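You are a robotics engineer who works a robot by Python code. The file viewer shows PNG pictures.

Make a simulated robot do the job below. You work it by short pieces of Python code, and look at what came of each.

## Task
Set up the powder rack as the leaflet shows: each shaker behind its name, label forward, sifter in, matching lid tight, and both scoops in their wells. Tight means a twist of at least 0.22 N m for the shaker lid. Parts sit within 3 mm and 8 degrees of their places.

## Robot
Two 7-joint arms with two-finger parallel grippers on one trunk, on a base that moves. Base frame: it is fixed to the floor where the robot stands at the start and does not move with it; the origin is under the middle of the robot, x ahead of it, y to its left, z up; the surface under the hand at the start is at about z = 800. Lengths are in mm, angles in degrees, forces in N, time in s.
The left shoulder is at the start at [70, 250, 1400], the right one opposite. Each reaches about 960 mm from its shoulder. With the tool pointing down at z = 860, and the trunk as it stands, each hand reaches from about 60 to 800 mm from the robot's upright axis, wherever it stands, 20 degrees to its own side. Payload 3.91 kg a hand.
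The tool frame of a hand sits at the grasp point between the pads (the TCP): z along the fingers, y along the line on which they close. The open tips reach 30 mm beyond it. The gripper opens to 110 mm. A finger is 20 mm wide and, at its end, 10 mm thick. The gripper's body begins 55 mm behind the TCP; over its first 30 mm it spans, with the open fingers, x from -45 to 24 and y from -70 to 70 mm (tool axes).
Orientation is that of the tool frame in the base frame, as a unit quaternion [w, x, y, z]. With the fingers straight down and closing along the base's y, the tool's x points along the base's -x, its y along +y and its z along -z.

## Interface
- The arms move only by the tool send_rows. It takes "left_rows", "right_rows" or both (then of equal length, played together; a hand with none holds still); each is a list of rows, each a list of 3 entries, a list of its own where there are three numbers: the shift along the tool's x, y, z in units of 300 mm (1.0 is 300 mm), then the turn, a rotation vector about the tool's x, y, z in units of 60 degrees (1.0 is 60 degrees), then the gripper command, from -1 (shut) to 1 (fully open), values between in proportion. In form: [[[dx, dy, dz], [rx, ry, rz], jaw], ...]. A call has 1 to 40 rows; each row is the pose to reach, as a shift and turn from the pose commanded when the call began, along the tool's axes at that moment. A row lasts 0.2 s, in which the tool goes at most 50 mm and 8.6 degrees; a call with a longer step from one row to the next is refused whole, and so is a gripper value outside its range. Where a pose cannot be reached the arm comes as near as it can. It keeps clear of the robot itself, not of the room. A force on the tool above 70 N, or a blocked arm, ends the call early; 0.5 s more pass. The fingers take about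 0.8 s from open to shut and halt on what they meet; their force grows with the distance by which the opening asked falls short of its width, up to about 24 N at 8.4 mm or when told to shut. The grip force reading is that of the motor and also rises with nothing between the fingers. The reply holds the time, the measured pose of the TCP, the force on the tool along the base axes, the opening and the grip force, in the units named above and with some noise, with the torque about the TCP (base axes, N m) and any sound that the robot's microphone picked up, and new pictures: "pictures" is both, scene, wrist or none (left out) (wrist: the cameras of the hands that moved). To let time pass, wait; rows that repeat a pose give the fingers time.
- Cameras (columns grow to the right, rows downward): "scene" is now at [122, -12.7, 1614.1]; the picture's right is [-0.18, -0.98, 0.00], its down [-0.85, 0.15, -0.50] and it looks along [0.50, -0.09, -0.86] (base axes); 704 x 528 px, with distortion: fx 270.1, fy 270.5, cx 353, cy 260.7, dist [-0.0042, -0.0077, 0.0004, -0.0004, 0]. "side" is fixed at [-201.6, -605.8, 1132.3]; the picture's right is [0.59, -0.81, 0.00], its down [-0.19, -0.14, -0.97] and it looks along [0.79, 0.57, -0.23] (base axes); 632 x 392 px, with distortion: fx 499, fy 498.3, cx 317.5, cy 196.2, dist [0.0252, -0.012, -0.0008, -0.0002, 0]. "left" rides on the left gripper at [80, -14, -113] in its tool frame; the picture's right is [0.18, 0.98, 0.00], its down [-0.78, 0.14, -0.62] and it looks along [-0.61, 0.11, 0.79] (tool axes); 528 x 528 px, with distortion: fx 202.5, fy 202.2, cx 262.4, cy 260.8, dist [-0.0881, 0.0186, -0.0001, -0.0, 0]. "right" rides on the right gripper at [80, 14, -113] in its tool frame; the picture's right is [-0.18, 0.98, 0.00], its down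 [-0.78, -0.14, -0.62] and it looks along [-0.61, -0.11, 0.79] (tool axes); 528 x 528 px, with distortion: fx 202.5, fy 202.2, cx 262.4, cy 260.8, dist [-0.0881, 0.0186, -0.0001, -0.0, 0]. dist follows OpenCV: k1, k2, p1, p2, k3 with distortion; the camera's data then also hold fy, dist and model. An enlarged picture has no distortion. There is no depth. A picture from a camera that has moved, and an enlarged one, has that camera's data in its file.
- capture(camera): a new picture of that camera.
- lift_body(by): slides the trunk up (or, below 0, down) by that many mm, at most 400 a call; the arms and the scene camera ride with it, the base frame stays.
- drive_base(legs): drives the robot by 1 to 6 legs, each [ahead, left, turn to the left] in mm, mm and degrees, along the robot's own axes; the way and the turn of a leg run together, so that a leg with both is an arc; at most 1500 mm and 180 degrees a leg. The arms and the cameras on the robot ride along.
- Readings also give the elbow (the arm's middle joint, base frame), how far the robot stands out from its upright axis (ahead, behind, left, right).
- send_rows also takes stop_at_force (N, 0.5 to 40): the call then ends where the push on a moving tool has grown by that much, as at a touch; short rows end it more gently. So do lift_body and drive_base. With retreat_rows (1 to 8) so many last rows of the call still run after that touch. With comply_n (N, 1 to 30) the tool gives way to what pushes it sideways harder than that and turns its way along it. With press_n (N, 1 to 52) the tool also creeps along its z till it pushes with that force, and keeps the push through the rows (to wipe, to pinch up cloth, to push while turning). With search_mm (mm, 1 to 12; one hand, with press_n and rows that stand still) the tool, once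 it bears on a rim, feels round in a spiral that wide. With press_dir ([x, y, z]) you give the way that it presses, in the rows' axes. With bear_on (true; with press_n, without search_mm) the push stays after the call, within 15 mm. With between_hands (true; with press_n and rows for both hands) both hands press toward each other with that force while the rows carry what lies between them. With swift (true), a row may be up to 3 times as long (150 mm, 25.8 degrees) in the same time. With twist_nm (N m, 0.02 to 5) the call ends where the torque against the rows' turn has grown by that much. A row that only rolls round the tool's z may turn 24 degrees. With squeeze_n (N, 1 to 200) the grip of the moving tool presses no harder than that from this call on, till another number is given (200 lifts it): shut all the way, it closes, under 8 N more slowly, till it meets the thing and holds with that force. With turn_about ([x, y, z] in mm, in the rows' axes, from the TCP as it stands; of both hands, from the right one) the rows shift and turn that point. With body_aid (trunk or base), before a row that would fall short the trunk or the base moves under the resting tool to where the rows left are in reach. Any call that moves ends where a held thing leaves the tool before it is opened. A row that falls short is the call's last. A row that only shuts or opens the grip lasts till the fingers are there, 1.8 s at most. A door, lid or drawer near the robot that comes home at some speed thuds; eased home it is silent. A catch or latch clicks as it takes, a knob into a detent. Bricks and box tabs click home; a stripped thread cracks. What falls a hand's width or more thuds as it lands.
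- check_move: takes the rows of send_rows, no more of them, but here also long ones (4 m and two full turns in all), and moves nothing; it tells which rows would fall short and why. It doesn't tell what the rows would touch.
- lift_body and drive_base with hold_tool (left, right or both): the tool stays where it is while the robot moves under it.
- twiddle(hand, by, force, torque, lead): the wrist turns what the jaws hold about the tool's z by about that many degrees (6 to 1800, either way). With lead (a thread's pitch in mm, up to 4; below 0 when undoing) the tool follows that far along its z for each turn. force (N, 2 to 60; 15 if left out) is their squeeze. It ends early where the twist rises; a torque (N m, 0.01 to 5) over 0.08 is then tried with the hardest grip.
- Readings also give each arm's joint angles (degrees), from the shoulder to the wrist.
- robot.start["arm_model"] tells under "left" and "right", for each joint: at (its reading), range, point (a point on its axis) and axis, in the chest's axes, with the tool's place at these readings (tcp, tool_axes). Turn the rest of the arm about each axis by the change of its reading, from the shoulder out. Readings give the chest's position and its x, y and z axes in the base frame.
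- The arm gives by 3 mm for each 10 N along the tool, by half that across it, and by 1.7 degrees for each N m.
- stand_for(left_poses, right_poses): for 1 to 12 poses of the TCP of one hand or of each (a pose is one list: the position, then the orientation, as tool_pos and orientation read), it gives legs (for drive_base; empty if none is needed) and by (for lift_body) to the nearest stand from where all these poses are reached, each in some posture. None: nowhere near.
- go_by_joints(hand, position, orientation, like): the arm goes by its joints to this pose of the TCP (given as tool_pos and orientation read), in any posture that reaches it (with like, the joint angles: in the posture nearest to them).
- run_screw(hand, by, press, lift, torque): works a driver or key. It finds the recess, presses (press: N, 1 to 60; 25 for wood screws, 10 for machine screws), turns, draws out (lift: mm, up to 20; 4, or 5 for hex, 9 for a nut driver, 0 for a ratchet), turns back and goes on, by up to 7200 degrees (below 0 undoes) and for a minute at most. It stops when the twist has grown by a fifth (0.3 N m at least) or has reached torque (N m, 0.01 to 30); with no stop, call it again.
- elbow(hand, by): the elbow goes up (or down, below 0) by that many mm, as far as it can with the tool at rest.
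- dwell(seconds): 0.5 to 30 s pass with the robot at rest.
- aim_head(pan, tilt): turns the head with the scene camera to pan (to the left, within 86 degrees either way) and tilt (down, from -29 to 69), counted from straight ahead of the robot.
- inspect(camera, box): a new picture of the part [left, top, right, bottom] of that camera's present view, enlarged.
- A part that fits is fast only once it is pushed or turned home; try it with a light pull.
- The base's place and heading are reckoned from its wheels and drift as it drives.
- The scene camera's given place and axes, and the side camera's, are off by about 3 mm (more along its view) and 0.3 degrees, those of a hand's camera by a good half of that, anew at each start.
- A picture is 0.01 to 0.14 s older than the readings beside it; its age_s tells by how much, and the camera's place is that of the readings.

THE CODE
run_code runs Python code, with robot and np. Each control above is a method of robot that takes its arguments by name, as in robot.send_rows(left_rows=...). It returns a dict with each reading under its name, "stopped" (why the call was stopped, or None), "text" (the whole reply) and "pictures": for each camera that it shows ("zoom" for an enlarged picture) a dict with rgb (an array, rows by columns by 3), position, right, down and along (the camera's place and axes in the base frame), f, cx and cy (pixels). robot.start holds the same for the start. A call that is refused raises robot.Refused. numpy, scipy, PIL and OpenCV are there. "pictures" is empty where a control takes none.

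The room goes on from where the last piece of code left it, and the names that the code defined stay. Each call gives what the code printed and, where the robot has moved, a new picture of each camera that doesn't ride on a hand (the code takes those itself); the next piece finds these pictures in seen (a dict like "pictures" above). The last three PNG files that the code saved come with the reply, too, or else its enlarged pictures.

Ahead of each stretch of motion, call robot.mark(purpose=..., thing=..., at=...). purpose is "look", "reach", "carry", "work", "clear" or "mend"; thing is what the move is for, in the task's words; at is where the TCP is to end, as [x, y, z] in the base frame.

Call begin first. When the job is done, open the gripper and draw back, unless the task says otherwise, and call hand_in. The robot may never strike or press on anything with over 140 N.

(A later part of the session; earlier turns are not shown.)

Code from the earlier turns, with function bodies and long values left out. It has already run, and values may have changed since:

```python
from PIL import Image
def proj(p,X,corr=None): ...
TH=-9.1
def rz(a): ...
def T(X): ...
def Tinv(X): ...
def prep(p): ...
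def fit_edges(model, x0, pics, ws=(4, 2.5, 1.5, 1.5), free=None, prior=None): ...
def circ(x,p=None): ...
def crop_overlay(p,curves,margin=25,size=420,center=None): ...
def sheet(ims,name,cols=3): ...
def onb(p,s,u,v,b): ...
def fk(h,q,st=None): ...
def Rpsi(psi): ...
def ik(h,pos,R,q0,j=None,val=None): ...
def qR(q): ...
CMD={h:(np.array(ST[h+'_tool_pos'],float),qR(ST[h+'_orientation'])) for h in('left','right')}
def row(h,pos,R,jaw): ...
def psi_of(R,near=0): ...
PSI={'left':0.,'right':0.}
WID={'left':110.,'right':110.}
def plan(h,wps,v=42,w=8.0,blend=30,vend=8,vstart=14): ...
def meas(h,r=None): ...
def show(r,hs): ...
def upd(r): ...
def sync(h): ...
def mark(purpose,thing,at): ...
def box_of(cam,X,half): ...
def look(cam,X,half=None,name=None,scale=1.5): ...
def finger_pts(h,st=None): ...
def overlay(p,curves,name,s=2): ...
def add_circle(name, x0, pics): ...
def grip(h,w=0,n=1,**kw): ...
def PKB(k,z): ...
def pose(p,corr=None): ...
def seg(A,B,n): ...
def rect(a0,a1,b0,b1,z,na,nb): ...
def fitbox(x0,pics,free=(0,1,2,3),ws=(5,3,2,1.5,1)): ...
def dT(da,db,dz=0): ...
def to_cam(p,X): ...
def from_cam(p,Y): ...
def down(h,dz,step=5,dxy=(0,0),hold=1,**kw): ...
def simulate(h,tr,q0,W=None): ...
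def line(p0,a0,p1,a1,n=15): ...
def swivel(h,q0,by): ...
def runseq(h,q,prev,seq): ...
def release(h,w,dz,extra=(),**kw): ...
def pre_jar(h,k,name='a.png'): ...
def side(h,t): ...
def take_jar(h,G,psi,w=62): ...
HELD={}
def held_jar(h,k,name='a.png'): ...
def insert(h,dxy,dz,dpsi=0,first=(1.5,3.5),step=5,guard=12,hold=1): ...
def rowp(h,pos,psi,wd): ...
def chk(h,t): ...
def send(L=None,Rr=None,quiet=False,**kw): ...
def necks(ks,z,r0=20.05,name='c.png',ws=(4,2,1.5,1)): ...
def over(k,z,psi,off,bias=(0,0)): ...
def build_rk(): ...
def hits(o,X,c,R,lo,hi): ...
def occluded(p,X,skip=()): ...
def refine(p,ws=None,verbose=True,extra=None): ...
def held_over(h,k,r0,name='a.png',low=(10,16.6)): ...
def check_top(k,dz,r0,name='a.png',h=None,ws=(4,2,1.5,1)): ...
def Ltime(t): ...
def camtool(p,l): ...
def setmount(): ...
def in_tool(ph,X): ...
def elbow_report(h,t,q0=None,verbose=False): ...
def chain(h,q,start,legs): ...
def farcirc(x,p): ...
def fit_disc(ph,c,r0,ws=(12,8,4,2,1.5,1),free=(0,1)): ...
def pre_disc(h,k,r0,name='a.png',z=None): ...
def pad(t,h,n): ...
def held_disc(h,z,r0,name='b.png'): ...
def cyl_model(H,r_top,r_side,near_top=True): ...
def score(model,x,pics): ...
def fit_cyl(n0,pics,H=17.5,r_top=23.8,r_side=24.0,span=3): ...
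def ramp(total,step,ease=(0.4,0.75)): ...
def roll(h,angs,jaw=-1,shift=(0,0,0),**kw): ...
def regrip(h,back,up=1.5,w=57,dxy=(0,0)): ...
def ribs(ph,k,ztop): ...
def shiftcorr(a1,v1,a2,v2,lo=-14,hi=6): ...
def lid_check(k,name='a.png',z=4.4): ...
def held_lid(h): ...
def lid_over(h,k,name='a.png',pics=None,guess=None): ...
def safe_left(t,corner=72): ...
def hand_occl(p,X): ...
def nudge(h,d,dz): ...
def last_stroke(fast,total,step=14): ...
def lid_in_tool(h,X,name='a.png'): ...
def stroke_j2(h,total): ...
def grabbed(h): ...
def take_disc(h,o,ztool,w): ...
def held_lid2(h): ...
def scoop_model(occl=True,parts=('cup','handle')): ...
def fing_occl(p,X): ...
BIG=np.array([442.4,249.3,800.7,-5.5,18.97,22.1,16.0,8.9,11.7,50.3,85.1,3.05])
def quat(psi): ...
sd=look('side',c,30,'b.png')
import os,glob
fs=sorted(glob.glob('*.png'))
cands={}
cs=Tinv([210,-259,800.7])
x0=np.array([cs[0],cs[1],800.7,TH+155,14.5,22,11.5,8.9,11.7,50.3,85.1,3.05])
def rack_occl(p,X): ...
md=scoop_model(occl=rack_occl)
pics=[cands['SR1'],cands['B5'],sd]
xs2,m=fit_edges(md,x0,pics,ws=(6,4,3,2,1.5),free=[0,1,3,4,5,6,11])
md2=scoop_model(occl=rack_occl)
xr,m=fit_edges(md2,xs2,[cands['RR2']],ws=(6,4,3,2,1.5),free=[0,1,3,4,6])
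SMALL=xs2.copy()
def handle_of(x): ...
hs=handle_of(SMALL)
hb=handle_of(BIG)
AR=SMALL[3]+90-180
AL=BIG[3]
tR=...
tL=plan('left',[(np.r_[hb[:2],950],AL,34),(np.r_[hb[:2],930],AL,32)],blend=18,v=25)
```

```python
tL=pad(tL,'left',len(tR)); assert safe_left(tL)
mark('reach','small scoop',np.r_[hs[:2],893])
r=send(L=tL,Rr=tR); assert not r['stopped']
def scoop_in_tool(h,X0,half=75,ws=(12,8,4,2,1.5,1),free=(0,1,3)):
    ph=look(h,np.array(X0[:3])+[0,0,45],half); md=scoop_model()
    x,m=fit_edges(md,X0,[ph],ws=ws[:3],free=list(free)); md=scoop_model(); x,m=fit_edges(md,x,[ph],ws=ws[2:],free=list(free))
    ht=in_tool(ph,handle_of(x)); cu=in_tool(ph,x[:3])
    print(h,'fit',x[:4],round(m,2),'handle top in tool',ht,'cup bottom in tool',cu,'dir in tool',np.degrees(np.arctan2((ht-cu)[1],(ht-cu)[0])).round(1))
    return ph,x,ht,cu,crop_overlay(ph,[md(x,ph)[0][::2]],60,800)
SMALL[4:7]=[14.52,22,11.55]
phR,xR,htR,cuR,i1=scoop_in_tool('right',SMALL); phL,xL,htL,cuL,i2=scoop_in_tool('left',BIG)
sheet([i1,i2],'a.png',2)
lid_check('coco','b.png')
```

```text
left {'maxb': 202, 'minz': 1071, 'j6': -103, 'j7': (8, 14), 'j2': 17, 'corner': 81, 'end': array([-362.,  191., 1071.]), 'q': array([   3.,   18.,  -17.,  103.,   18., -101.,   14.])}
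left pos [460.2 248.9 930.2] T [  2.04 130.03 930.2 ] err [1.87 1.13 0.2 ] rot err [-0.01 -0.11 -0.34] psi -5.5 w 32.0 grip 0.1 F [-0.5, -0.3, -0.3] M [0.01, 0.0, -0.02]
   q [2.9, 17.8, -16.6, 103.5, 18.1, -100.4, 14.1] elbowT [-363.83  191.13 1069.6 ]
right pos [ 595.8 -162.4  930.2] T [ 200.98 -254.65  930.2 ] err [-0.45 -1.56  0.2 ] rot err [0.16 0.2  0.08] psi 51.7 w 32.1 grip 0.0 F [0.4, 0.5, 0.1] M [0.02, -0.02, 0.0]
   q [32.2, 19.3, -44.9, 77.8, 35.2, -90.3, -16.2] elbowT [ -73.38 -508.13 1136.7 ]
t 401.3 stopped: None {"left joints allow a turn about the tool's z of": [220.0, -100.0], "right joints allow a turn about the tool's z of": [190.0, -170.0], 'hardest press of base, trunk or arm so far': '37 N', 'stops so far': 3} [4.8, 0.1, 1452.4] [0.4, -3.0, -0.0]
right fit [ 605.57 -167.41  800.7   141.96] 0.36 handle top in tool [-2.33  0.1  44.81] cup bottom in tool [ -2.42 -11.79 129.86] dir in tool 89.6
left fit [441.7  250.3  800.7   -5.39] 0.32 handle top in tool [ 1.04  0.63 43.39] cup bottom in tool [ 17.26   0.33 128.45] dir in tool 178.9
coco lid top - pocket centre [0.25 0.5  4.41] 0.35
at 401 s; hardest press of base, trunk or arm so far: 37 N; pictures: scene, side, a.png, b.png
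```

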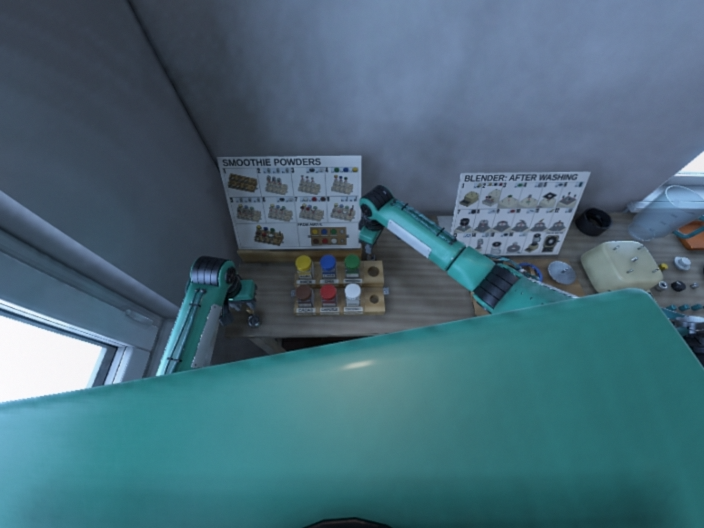

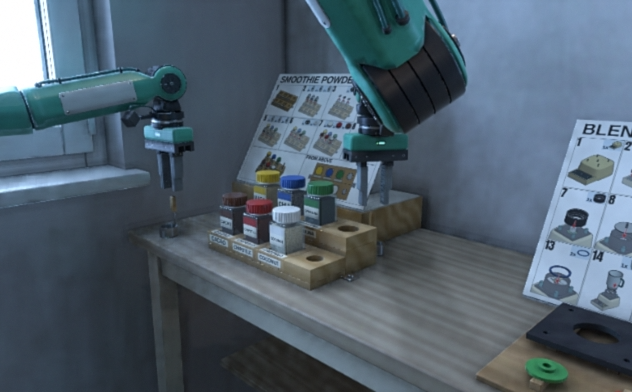

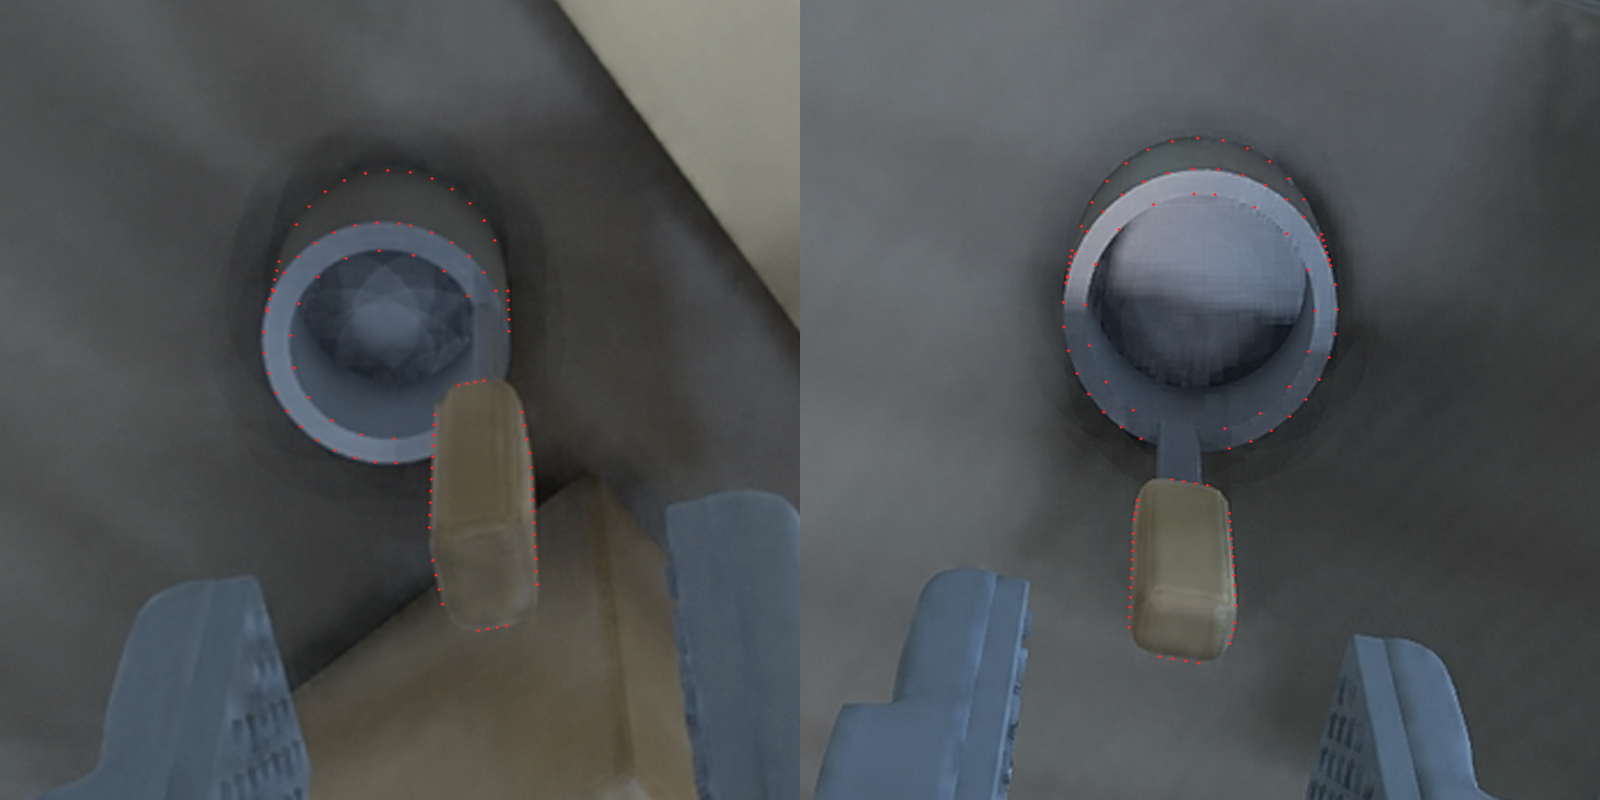

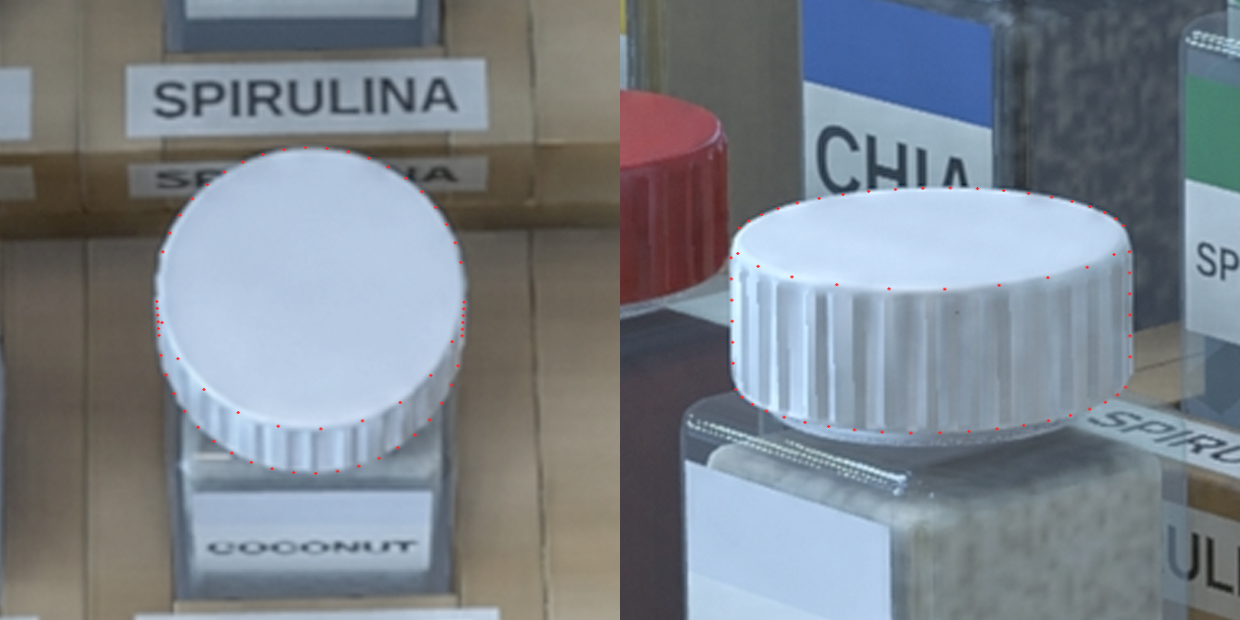

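```python
h='right'; G=CMD[h][0]+CMD[h][1]@np.array([htR[0]-0.2,htR[1],htR[2]-7.3]); A=PSI[h]+0.3
r=send(Rr=plan(h,[(G,A,24)],v=20)); assert not r['stopped']
ph,x,ht,cu,i1=scoop_in_tool('right',xR)
assert abs(ht[1])<1.5 and abs(ht[0])<3
r=grip('right')
ph,xR2,ht,cu,i2=scoop_in_tool('right',x)
sheet([i1,i2],'a.png',2)
```

```text
right pos [ 598.  -158.6  893.4] T [ 202.56 -250.55  893.4 ] err [0.27 0.19 0.91] rot err [0.1  0.05 0.3 ] psi 52.0 w 24.3 grip 0.0 F [0.0, -0.2, -0.5] M [0.0, -0.02, -0.03]
   q [31.7, 17.5, -46.0, 72.0, 33.9, -85.3, -18.1] elbowT [ -74.61 -494.76 1131.7 ]
t 402.5 stopped: None {"right joints allow a turn about the tool's z of": [190.0, -170.0], 'hardest press of base, trunk or arm so far': '37 N', 'stops so far': 3} [4.5, -0.0, 1452.4] [0.4, -3.0, -0.0]
right fit [ 606.12 -167.88  800.7   142.47] 0.31 handle top in tool [ 1.24 -1.22  8.11] cup bottom in tool [  1.24 -12.9   93.19] dir in tool 90.0
right pos [ 598.  -158.4  893.9] T [ 202.52 -250.35  893.9 ] err [0.27 0.39 1.41] rot err [0.16 0.2  0.3 ] psi 52.0 w 7.9 grip 24.1 F [0.4, 0.4, -0.4] M [0.01, -0.02, -0.01]
   q [31.8, 17.4, -46.0, 71.8, 33.9, -85.4, -18.2] elbowT [ -75.41 -496.1  1128.9 ]
t 403.1 stopped: None {"right joints allow a turn about the tool's z of": [190.0, -170.0], 'hardest press of base, trunk or arm so far': '37 N', 'stops so far': 3} [4.7, 0.1, 1452.4] [0.4, -3.0, -0.0]
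right fit [ 605.28 -165.9   800.7   142.46] 0.34 handle top in tool [1.6  0.27 7.17] cup bottom in tool [  1.56 -11.4   92.25] dir in tool 89.8
at 403 s; hardest press of base, trunk or arm so far: 37 N; pictures: scene, side, a.png
```

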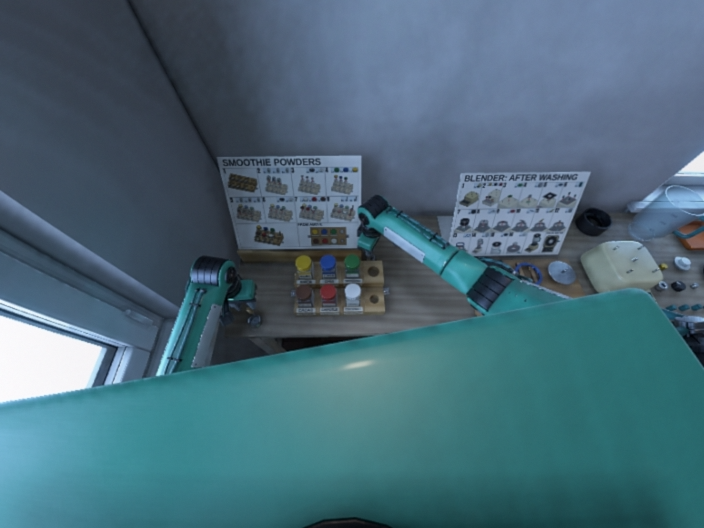

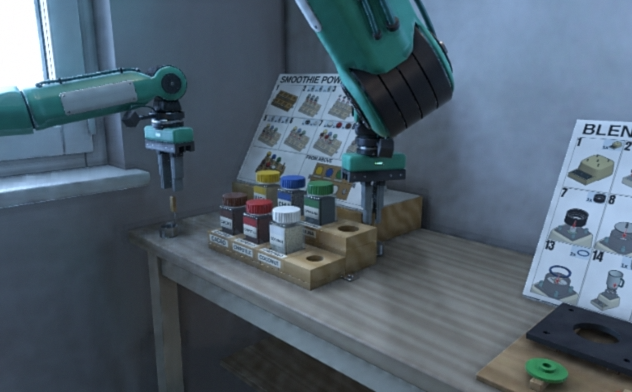

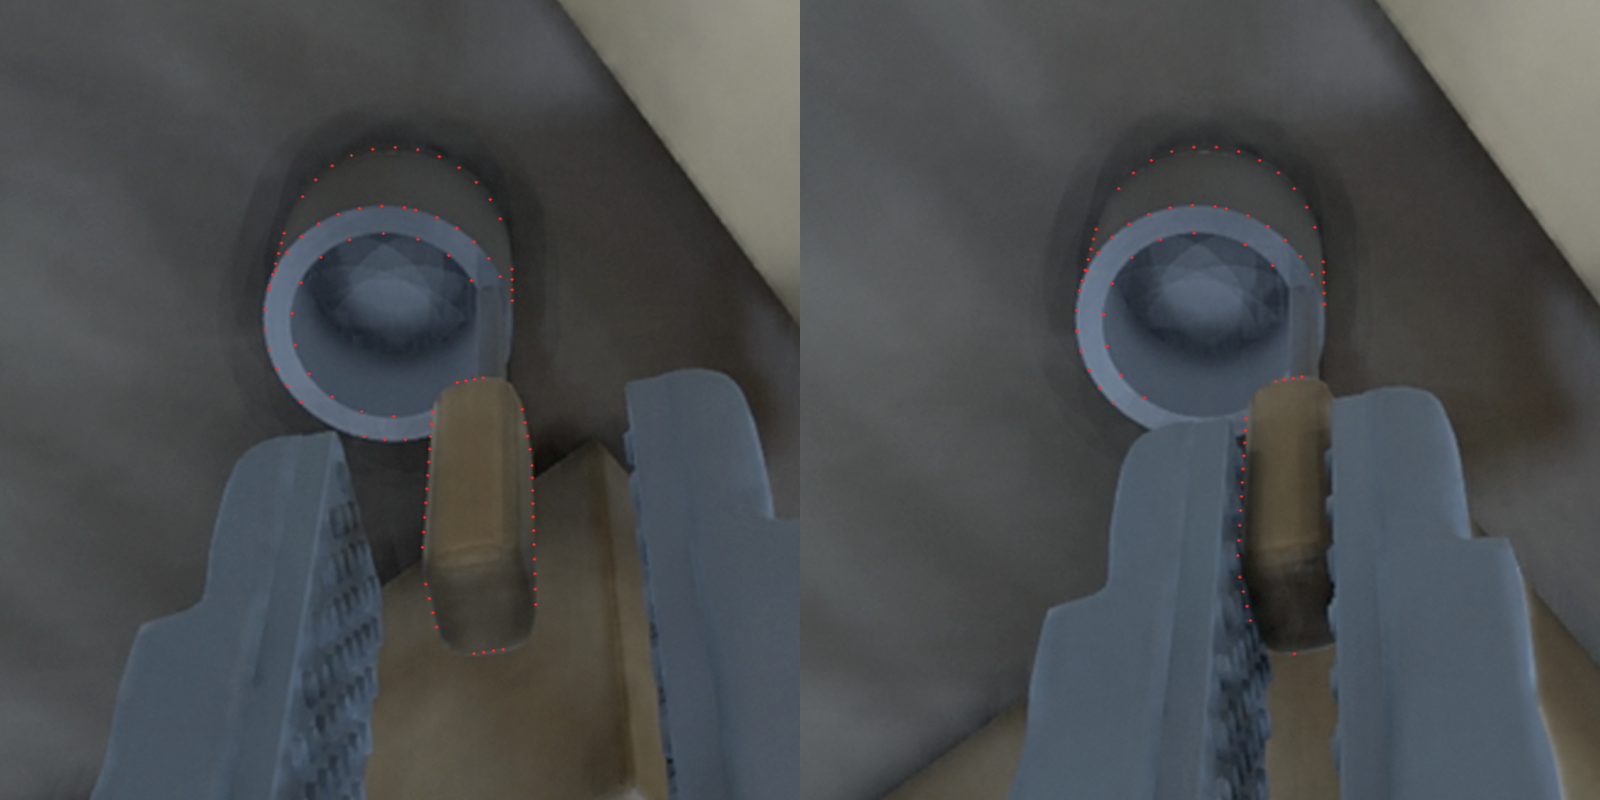

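```python
h='right'; HELD[h]=(to_cam(ph,xR2[:3]),cu,ph,xR2); cuS=cu.copy()
A=170.6; H=PKB('well_f',841.8)-Rpsi(A)@cu; print(T(H)); p0=CMD[h][0]
t=plan(h,[(np.r_[p0[:2],982],60,0),(np.r_[H[:2],982],A-3,0),(H,A,0)],blend=[14,12],v=36)
print(len(t),[(T(p).round(0).tolist(),round(a)) for p,a,w in t])
assert chk(h,t); o_,q_=elbow_report(h,t,verbose=True); assert o_['j2']>-3
mark('carry','small scoop',H-[0,0,29])
r=send(Rr=t); assert not r['stopped']
def scoop_over(h,k,ztop,base,rw,name='a.png',fitwell=True):
    c=PKB(k,ztop)
    ph=refine(look(h,c+[0,0,10],120)); ps=refine(look('scene',c+dT(0,30,10),40)); pd=refine(look('side',c+dT(0,30,15),34))
    n0=from_cam(ph,HELD[h][0]); print('cup bottom by hand cam - well',T(n0)-T(c))
    x0=np.array(base,float); x0[:3]=n0; x0[3]=TH-90
    m1=scoop_model(parts=('cup',)); xf,m=fit_edges(m1,x0,[ps,pd],ws=(5,3,2,1.5,1),free=[0,1,2]); print('cup by fixed cams',T(xf[:3])-T(c),round(m,2))
    m2=scoop_model(); xa,m=fit_edges(m2,xf,[ph,ps,pd],ws=(3,2,1.5,1),free=[0,1,2,3]); print('all cams',T(xa[:3])-T(c),'handle dir',round(xa[3]-TH,1),round(m,2))
    W=circ([*c,rw])[0][::2]
    sheet([crop_overlay(q,[m1(xf,q)[0][::2],W],25,620) for q in (ph,ps,pd)],name)
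    return ph,ps,pd,xf,xa
ph,ps,pd,xf,xa=scoop_over('right','well_f',836.7,SMALL,15.04)
```

```text
[  40.03 -270.44  934.05]
20 [([202.0, -251.0, 908.0], 53), ([202.0, -251.0, 936.0], 56), ([202.0, -251.0, 970.0], 59), ([192.0, -252.0, 982.0], 67), ([181.0, -253.0, 982.0], 74), ([169.0, -255.0, 982.0], 82), ([157.0, -256.0, 982.0], 90), ([146.0, -258.0, 982.0], 97), ([134.0, -259.0, 982.0], 105), ([123.0, -260.0, 982.0], 113), ([111.0, -262.0, 982.0], 121), ([99.0, -263.0, 982.0], 128), ([88.0, -265.0, 982.0], 136), ([76.0, -266.0, 982.0], 144), ([65.0, -267.0, 982.0], 151), ([53.0, -269.0, 982.0], 159), ([43.0, -270.0, 979.0], 166), ([40.0, -270.0, 959.0], 169), ([40.0, -270.0, 943.0], 170), ([40.0, -270.0, 934.0], 171)]
check right every row is in reach
right {'maxb': -497, 'minz': 1135, 'j6': -95, 'j7': (-106, -19), 'j2': 18, 'corner': 240, 'end': array([ -79., -616., 1184.]), 'q': array([  35.,   37.,  -73.,  105.,   44.,  -83., -106.])}
right pos [ 436.6 -154.6  933.4] T [  42.55 -272.12  933.4 ] err [ 2.23 -2.07 -0.65] rot err [-0.21  0.25  0.34] psi 170.6 w 7.9 grip 23.9 F [-0.3, -0.2, 0.0] M [0.01, 0.02, 0.01]
   q [35.1, 37.3, -73.2, 105.3, 44.4, -83.0, -106.6] elbowT [ -78.01 -616.43 1189.  ]
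t 407.5 stopped: None {"right joints allow a turn about the tool's z of": [270.0, -100.0], 'hardest press of base, trunk or arm so far': '37 N', 'stops so far': 3} [3.7, -0.6, 1452.6] [0.4, -3.0, -0.0]
refine right [-0.98 -0.9   0.39 -0.03  0.16 -0.12] n 50 inl 45 med 0.18
refine scene [ 0.24 -0.02 -0.13  0.    0.    0.  ] n 260 inl 253 med 0.31
refine side [ 0.24  0.18  0.28 -0.01 -0.    0.01] n 87 inl 86 med 0.27
cup bottom by hand cam - well [ 0.37 -2.22  4.49]
cup by fixed cams [ 0.57 -2.18  4.78] 0.22
all cams [ 0.65 -2.15  4.72] handle dir -88.7 0.25
at 408 s; hardest press of base, trunk or arm so far: 37 N; pictures: scene, side, a.png
```

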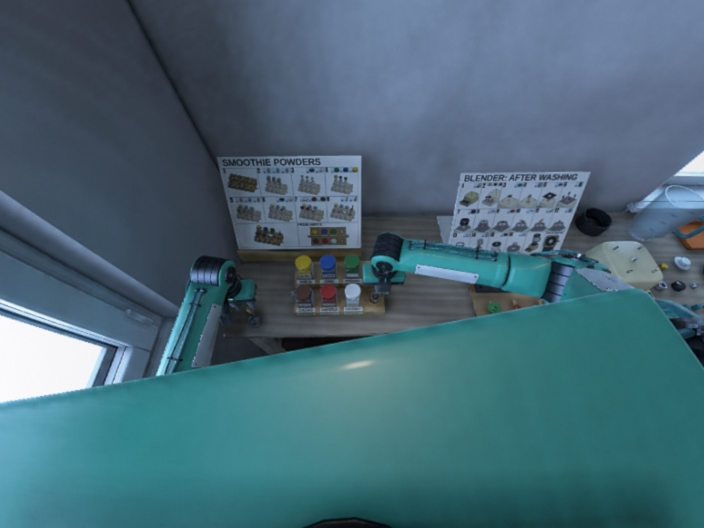

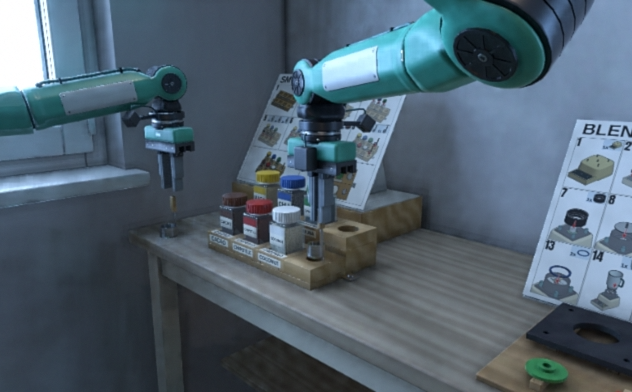

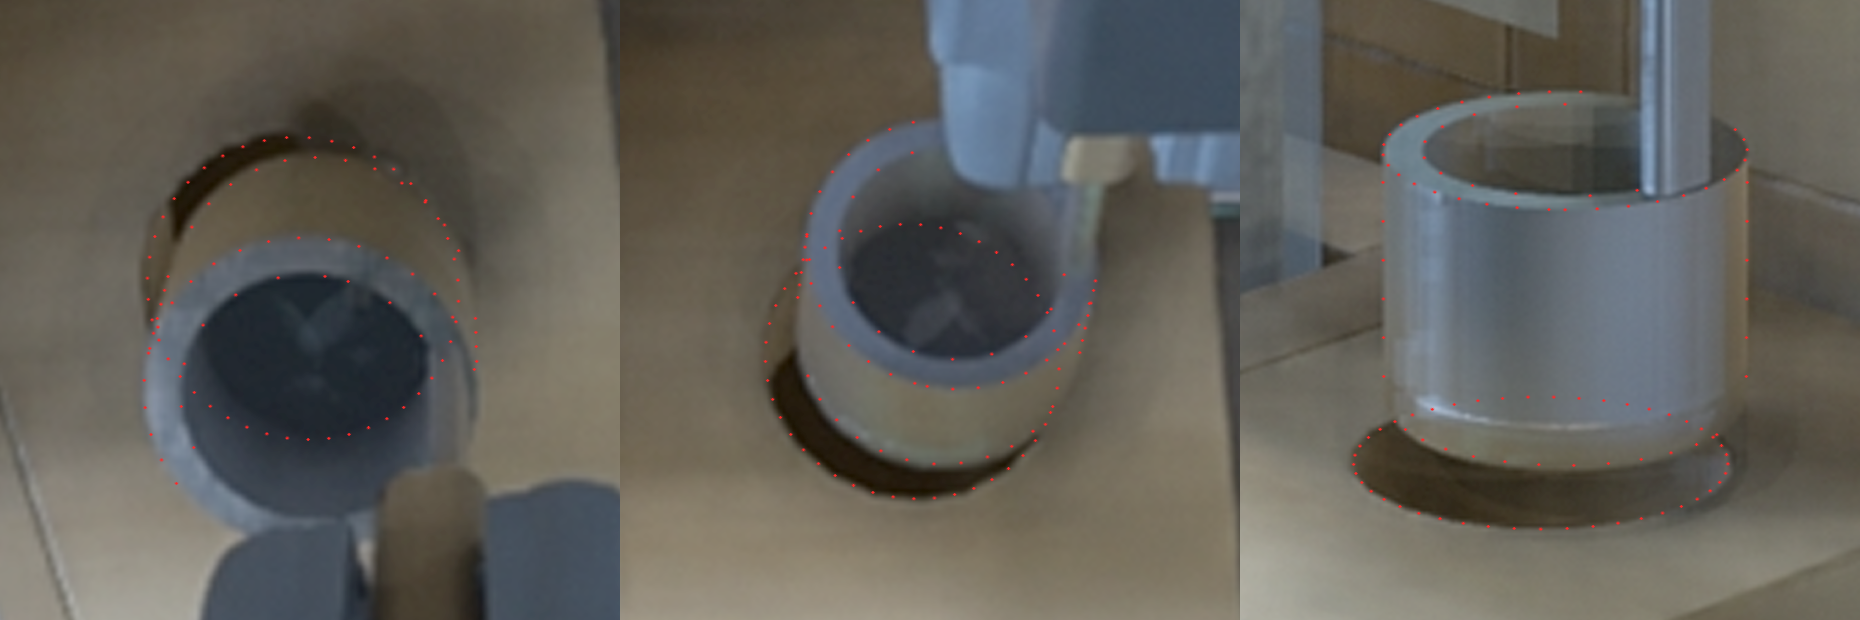

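```python
r=nudge('right',(-0.5,2.0),2.6)
ph,ps,pd,xf,xa=scoop_over('right','well_f',836.7,SMALL,15.04)
```

```text
right pos [ 434.9 -151.2  931.9] T [  40.34 -269.04  931.9 ] err [ 0.7  -0.72  0.45] rot err [-0.1   0.12  0.34] psi 170.6 w 7.9 grip 23.8 F [-0.5, -0.5, -0.6] M [0.0, -0.02, 0.02]
   q [34.9, 37.0, -73.4, 105.1, 44.1, -82.9, -106.3] elbowT [ -79.9  -617.24 1184.9 ]
t 408.4 stopped: None {"right joints allow a turn about the tool's z of": [270.0, -100.0], 'hardest press of base, trunk or arm so far': '37 N', 'stops so far': 3} [3.6, -0.6, 1452.6] [0.4, -3.0, -0.0]
refine right [-0.69 -0.81 -0.57 -0.06  0.14 -0.05] n 43 inl 36 med 0.2
refine scene [ 0.25 -0.06 -0.11 -0.   -0.    0.01] n 256 inl 249 med 0.29
refine side [ 0.24  0.18  0.28 -0.01 -0.    0.01] n 87 inl 86 med 0.26
cup bottom by hand cam - well [-1.16 -0.17  2.41]
cup by fixed cams [-1.09  0.01  2.04] 0.24
all cams [-1.07 -0.03  2.05] handle dir -89.6 0.25
at 408 s; hardest press of base, trunk or arm so far: 37 N; pictures: scene, side, a.png
```

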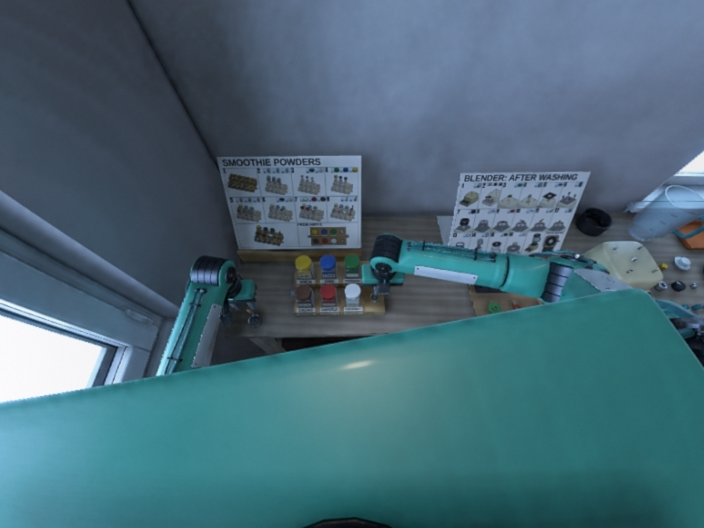

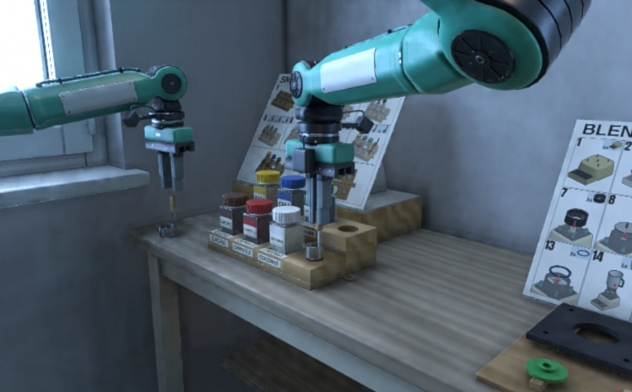

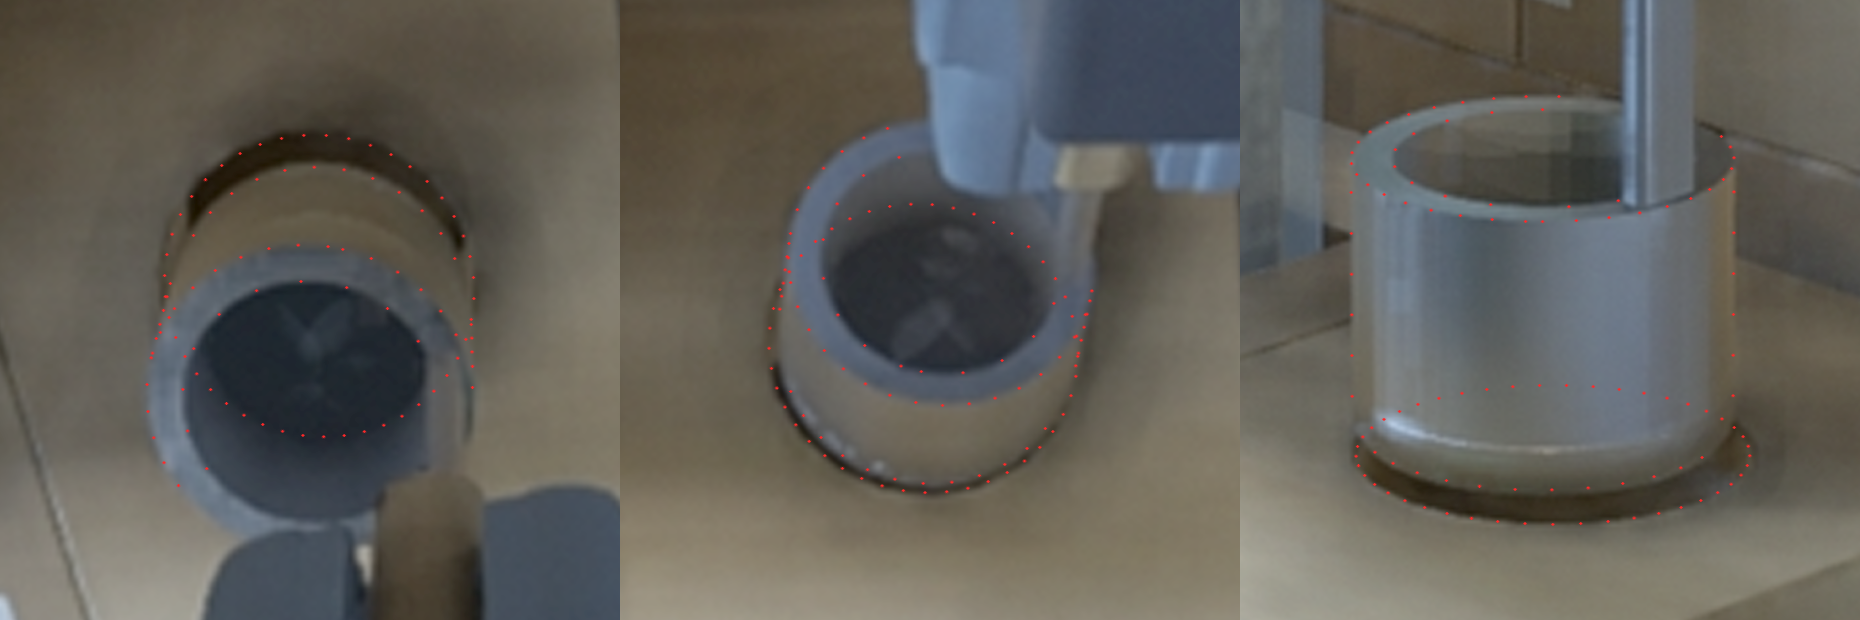

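```python
r=insert('right',(0.7,0.0),25.3,dpsi=-0.3,first=(0.3,1.5,3.5,6.0),step=5,guard=7)
ph,ps,pd,xf,xa=scoop_over('right','well_f',836.7,SMALL,15.04)
```

```text
right pos [ 436.1 -153.5  906.7] T [  41.89 -271.12  906.7 ] err [ 1.21 -2.91  0.55] rot err [-0.13 -0.22  0.06] psi 170.3 w 7.9 grip 24.2 F [-1.2, 1.0, -0.1] M [0.0, 0.03, -0.01]
   q [33.6, 36.1, -74.2, 102.0, 42.2, -80.0, -106.6] elbowT [ -84.58 -612.72 1179.2 ]
t 410.6 stopped: None {"right joints allow a turn about the tool's z of": [270.0, -100.0], 'hardest press of base, trunk or arm so far': '37 N', 'stops so far': 3} [3.6, -0.6, 1452.6] [0.4, -3.0, -0.0]
refine right [-0.16 -0.53  0.53 -0.    0.15 -0.04] n 48 inl 42 med 0.17
refine scene [ 0.26 -0.06 -0.13  0.    0.    0.  ] n 258 inl 252 med 0.31
refine side [ 0.24  0.18  0.28 -0.01 -0.    0.01] n 87 inl 86 med 0.26
cup bottom by hand cam - well [ -0.14  -0.61 -22.64]
cup by fixed cams [ -0.04  -0.6  -22.51] 0.19
all cams [ -0.04  -0.58 -22.53] handle dir -91.1 0.19
at 411 s; hardest press of base, trunk or arm so far: 37 N; pictures: scene, side, a.png
```

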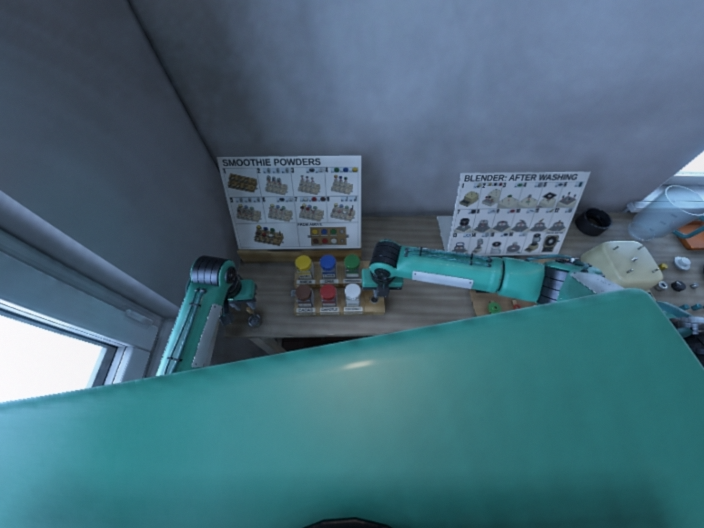

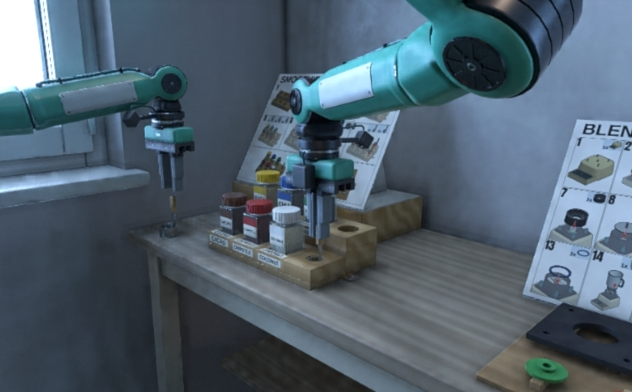

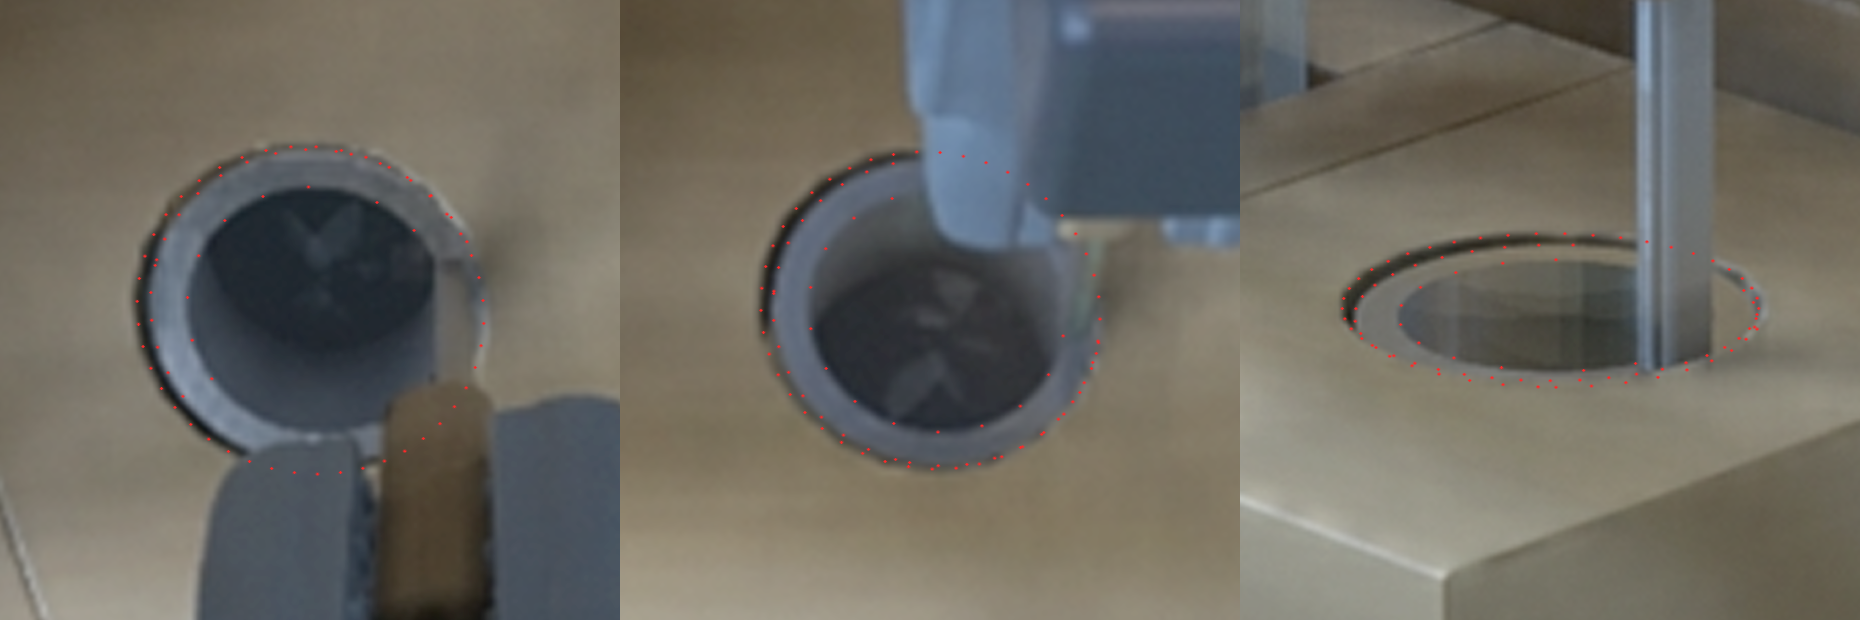

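```python
phL,xL,htL,cuL,i2=scoop_in_tool('left',BIG)
h='right'; p0=CMD[h][0]-[0,0,1.3]; A=PSI[h]
keep=(CMD[h],WID[h]); CMD[h]=(p0,CMD[h][1])
tR=[(p0,A,0)]+release(h,26,50,extra=[(Tinv([20,-380,965]),A,40)],blend=10,v=32)
CMD[h],WID[h]=keep
print([(T(p).round(0).tolist(),round(a),round(w)) for p,a,w in tR])
h='left'; G=CMD[h][0]+CMD[h][1]@np.array([0.8*htL[0],0.8*htL[1],htL[2]-7.3]); AL=PSI[h]+0.6
tL=pad(plan(h,[(G,AL,26)],v=20),'left',len(tR))
assert safe_left(tL) and chk('left',tL) and chk('right',tR)
mark('reach','big scoop',G)
r=send(L=tL,Rr=tR); assert not r['stopped']
phL,xL,ht,cu,i1=scoop_in_tool('left',xL)
def scoop_check(k,ztop,base,name):
    c=PKB(k,ztop); ps=refine(look('scene',c+dT(0,30,20),40),verbose=False); pd=refine(look('side',c+dT(0,30,25),40),verbose=False)
    x0=np.array(base,float); x0[:3]=c-[0,0,24]; x0[3]=TH-90
    def oc(p,X): return fing_occl(p,X)&(X[:,2]>ztop)|((X[:,2]<ztop-3))|((X[:,2]<ztop)&(p['cam']=='side'))
    md=scoop_model(occl=oc); x,m=fit_edges(md,x0,[ps,pd],ws=(5,3,2,1.5,1),free=[0,1,2,3]); print(k,'cup bottom - well top centre',T(x[:3])-T(c),'handle dir',round(x[3]-TH,1),round(m,2))
    sheet([crop_overlay(q,[md(x,q)[0][::2],circ([*c,base[4]+.55])[0][::4]],25,800) for q in (ps,pd)],name,2); return x
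xS=scoop_check('well_f',836.7,SMALL,'b.png')
Image.fromarray(i1).save('a.png')
look('right',Tinv([-330,-480,0]),150,'c.png',1.6);
```

```text
left fit [441.19 250.3  800.7   -5.55] 0.24 handle top in tool [ 1.54  0.94 43.72] cup bottom in tool [ 17.78   0.67 128.77] dir in tool 179.1
[([40.0, -268.0, 905.0], 170, 0), ([40.0, -268.0, 905.0], 170, 26), ([40.0, -268.0, 905.0], 170, 26), ([40.0, -268.0, 921.0], 170, 26), ([40.0, -269.0, 950.0], 170, 26), ([35.0, -298.0, 958.0], 170, 30), ([29.0, -329.0, 960.0], 170, 34), ([25.0, -354.0, 963.0], 170, 37), ([22.0, -371.0, 964.0], 170, 39), ([20.0, -380.0, 965.0], 170, 40)]
left {'maxb': 190, 'minz': 1070, 'j6': -100, 'j7': (14, 14), 'j2': 17, 'corner': 118, 'end': array([-367.,  185., 1070.]), 'q': array([  2.,  17., -17.,  98.,  17., -95.,  14.])}
check left every row is in reach
check right every row is in reach
left pos [457.  250.  893.3] T [ -1.29 130.61 893.3 ] err [-0.17  1.37 -0.28] rot err [ 0.    0.   -0.37] psi -4.9 w 25.6 grip 0.1 F [-0.8, -0.8, 0.7] M [0.01, -0.02, 0.01]
   q [2.0, 17.5, -17.0, 98.7, 17.3, -95.2, 13.5] elbowT [-367.99  188.64 1069.2 ]
right pos [ 397.6 -260.2  964.5] T [  20.75 -382.56  964.5 ] err [ 0.33 -2.65 -0.5 ] rot err [0.12 0.1  0.06] psi 170.3 w 40.0 grip 0.0 F [0.3, 0.5, 0.2] M [0.0, 0.03, -0.04]
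   q [32.1, 54.6, -70.9, 116.4, 48.1, -77.7, -109.6] elbowT [-117.89 -712.65 1248.2 ]
t 413.9 stopped: None {"left joints allow a turn about the tool's z of": [220.0, -100.0], "right joints allow a turn about the tool's z of": [350.0, -70.0], 'hardest press of base, trunk or arm so far': '37 N', 'stops so far': 3} [3.4, -1.1, 1452.6] [0.4, -3.0, -0.0]
left fit [441.49 251.26 800.7   -5.31] 0.23 handle top in tool [-1.3  -0.56  8.45] cup bottom in tool [14.67 -0.67 93.55] dir in tool 179.6
well_f cup bottom - well top centre [  0.19  -0.5  -24.18] handle dir -90.7 0.29
at 414 s; hardest press of base, trunk or arm so far: 37 N; pictures: scene, side, b.png, a.png, c.png
```

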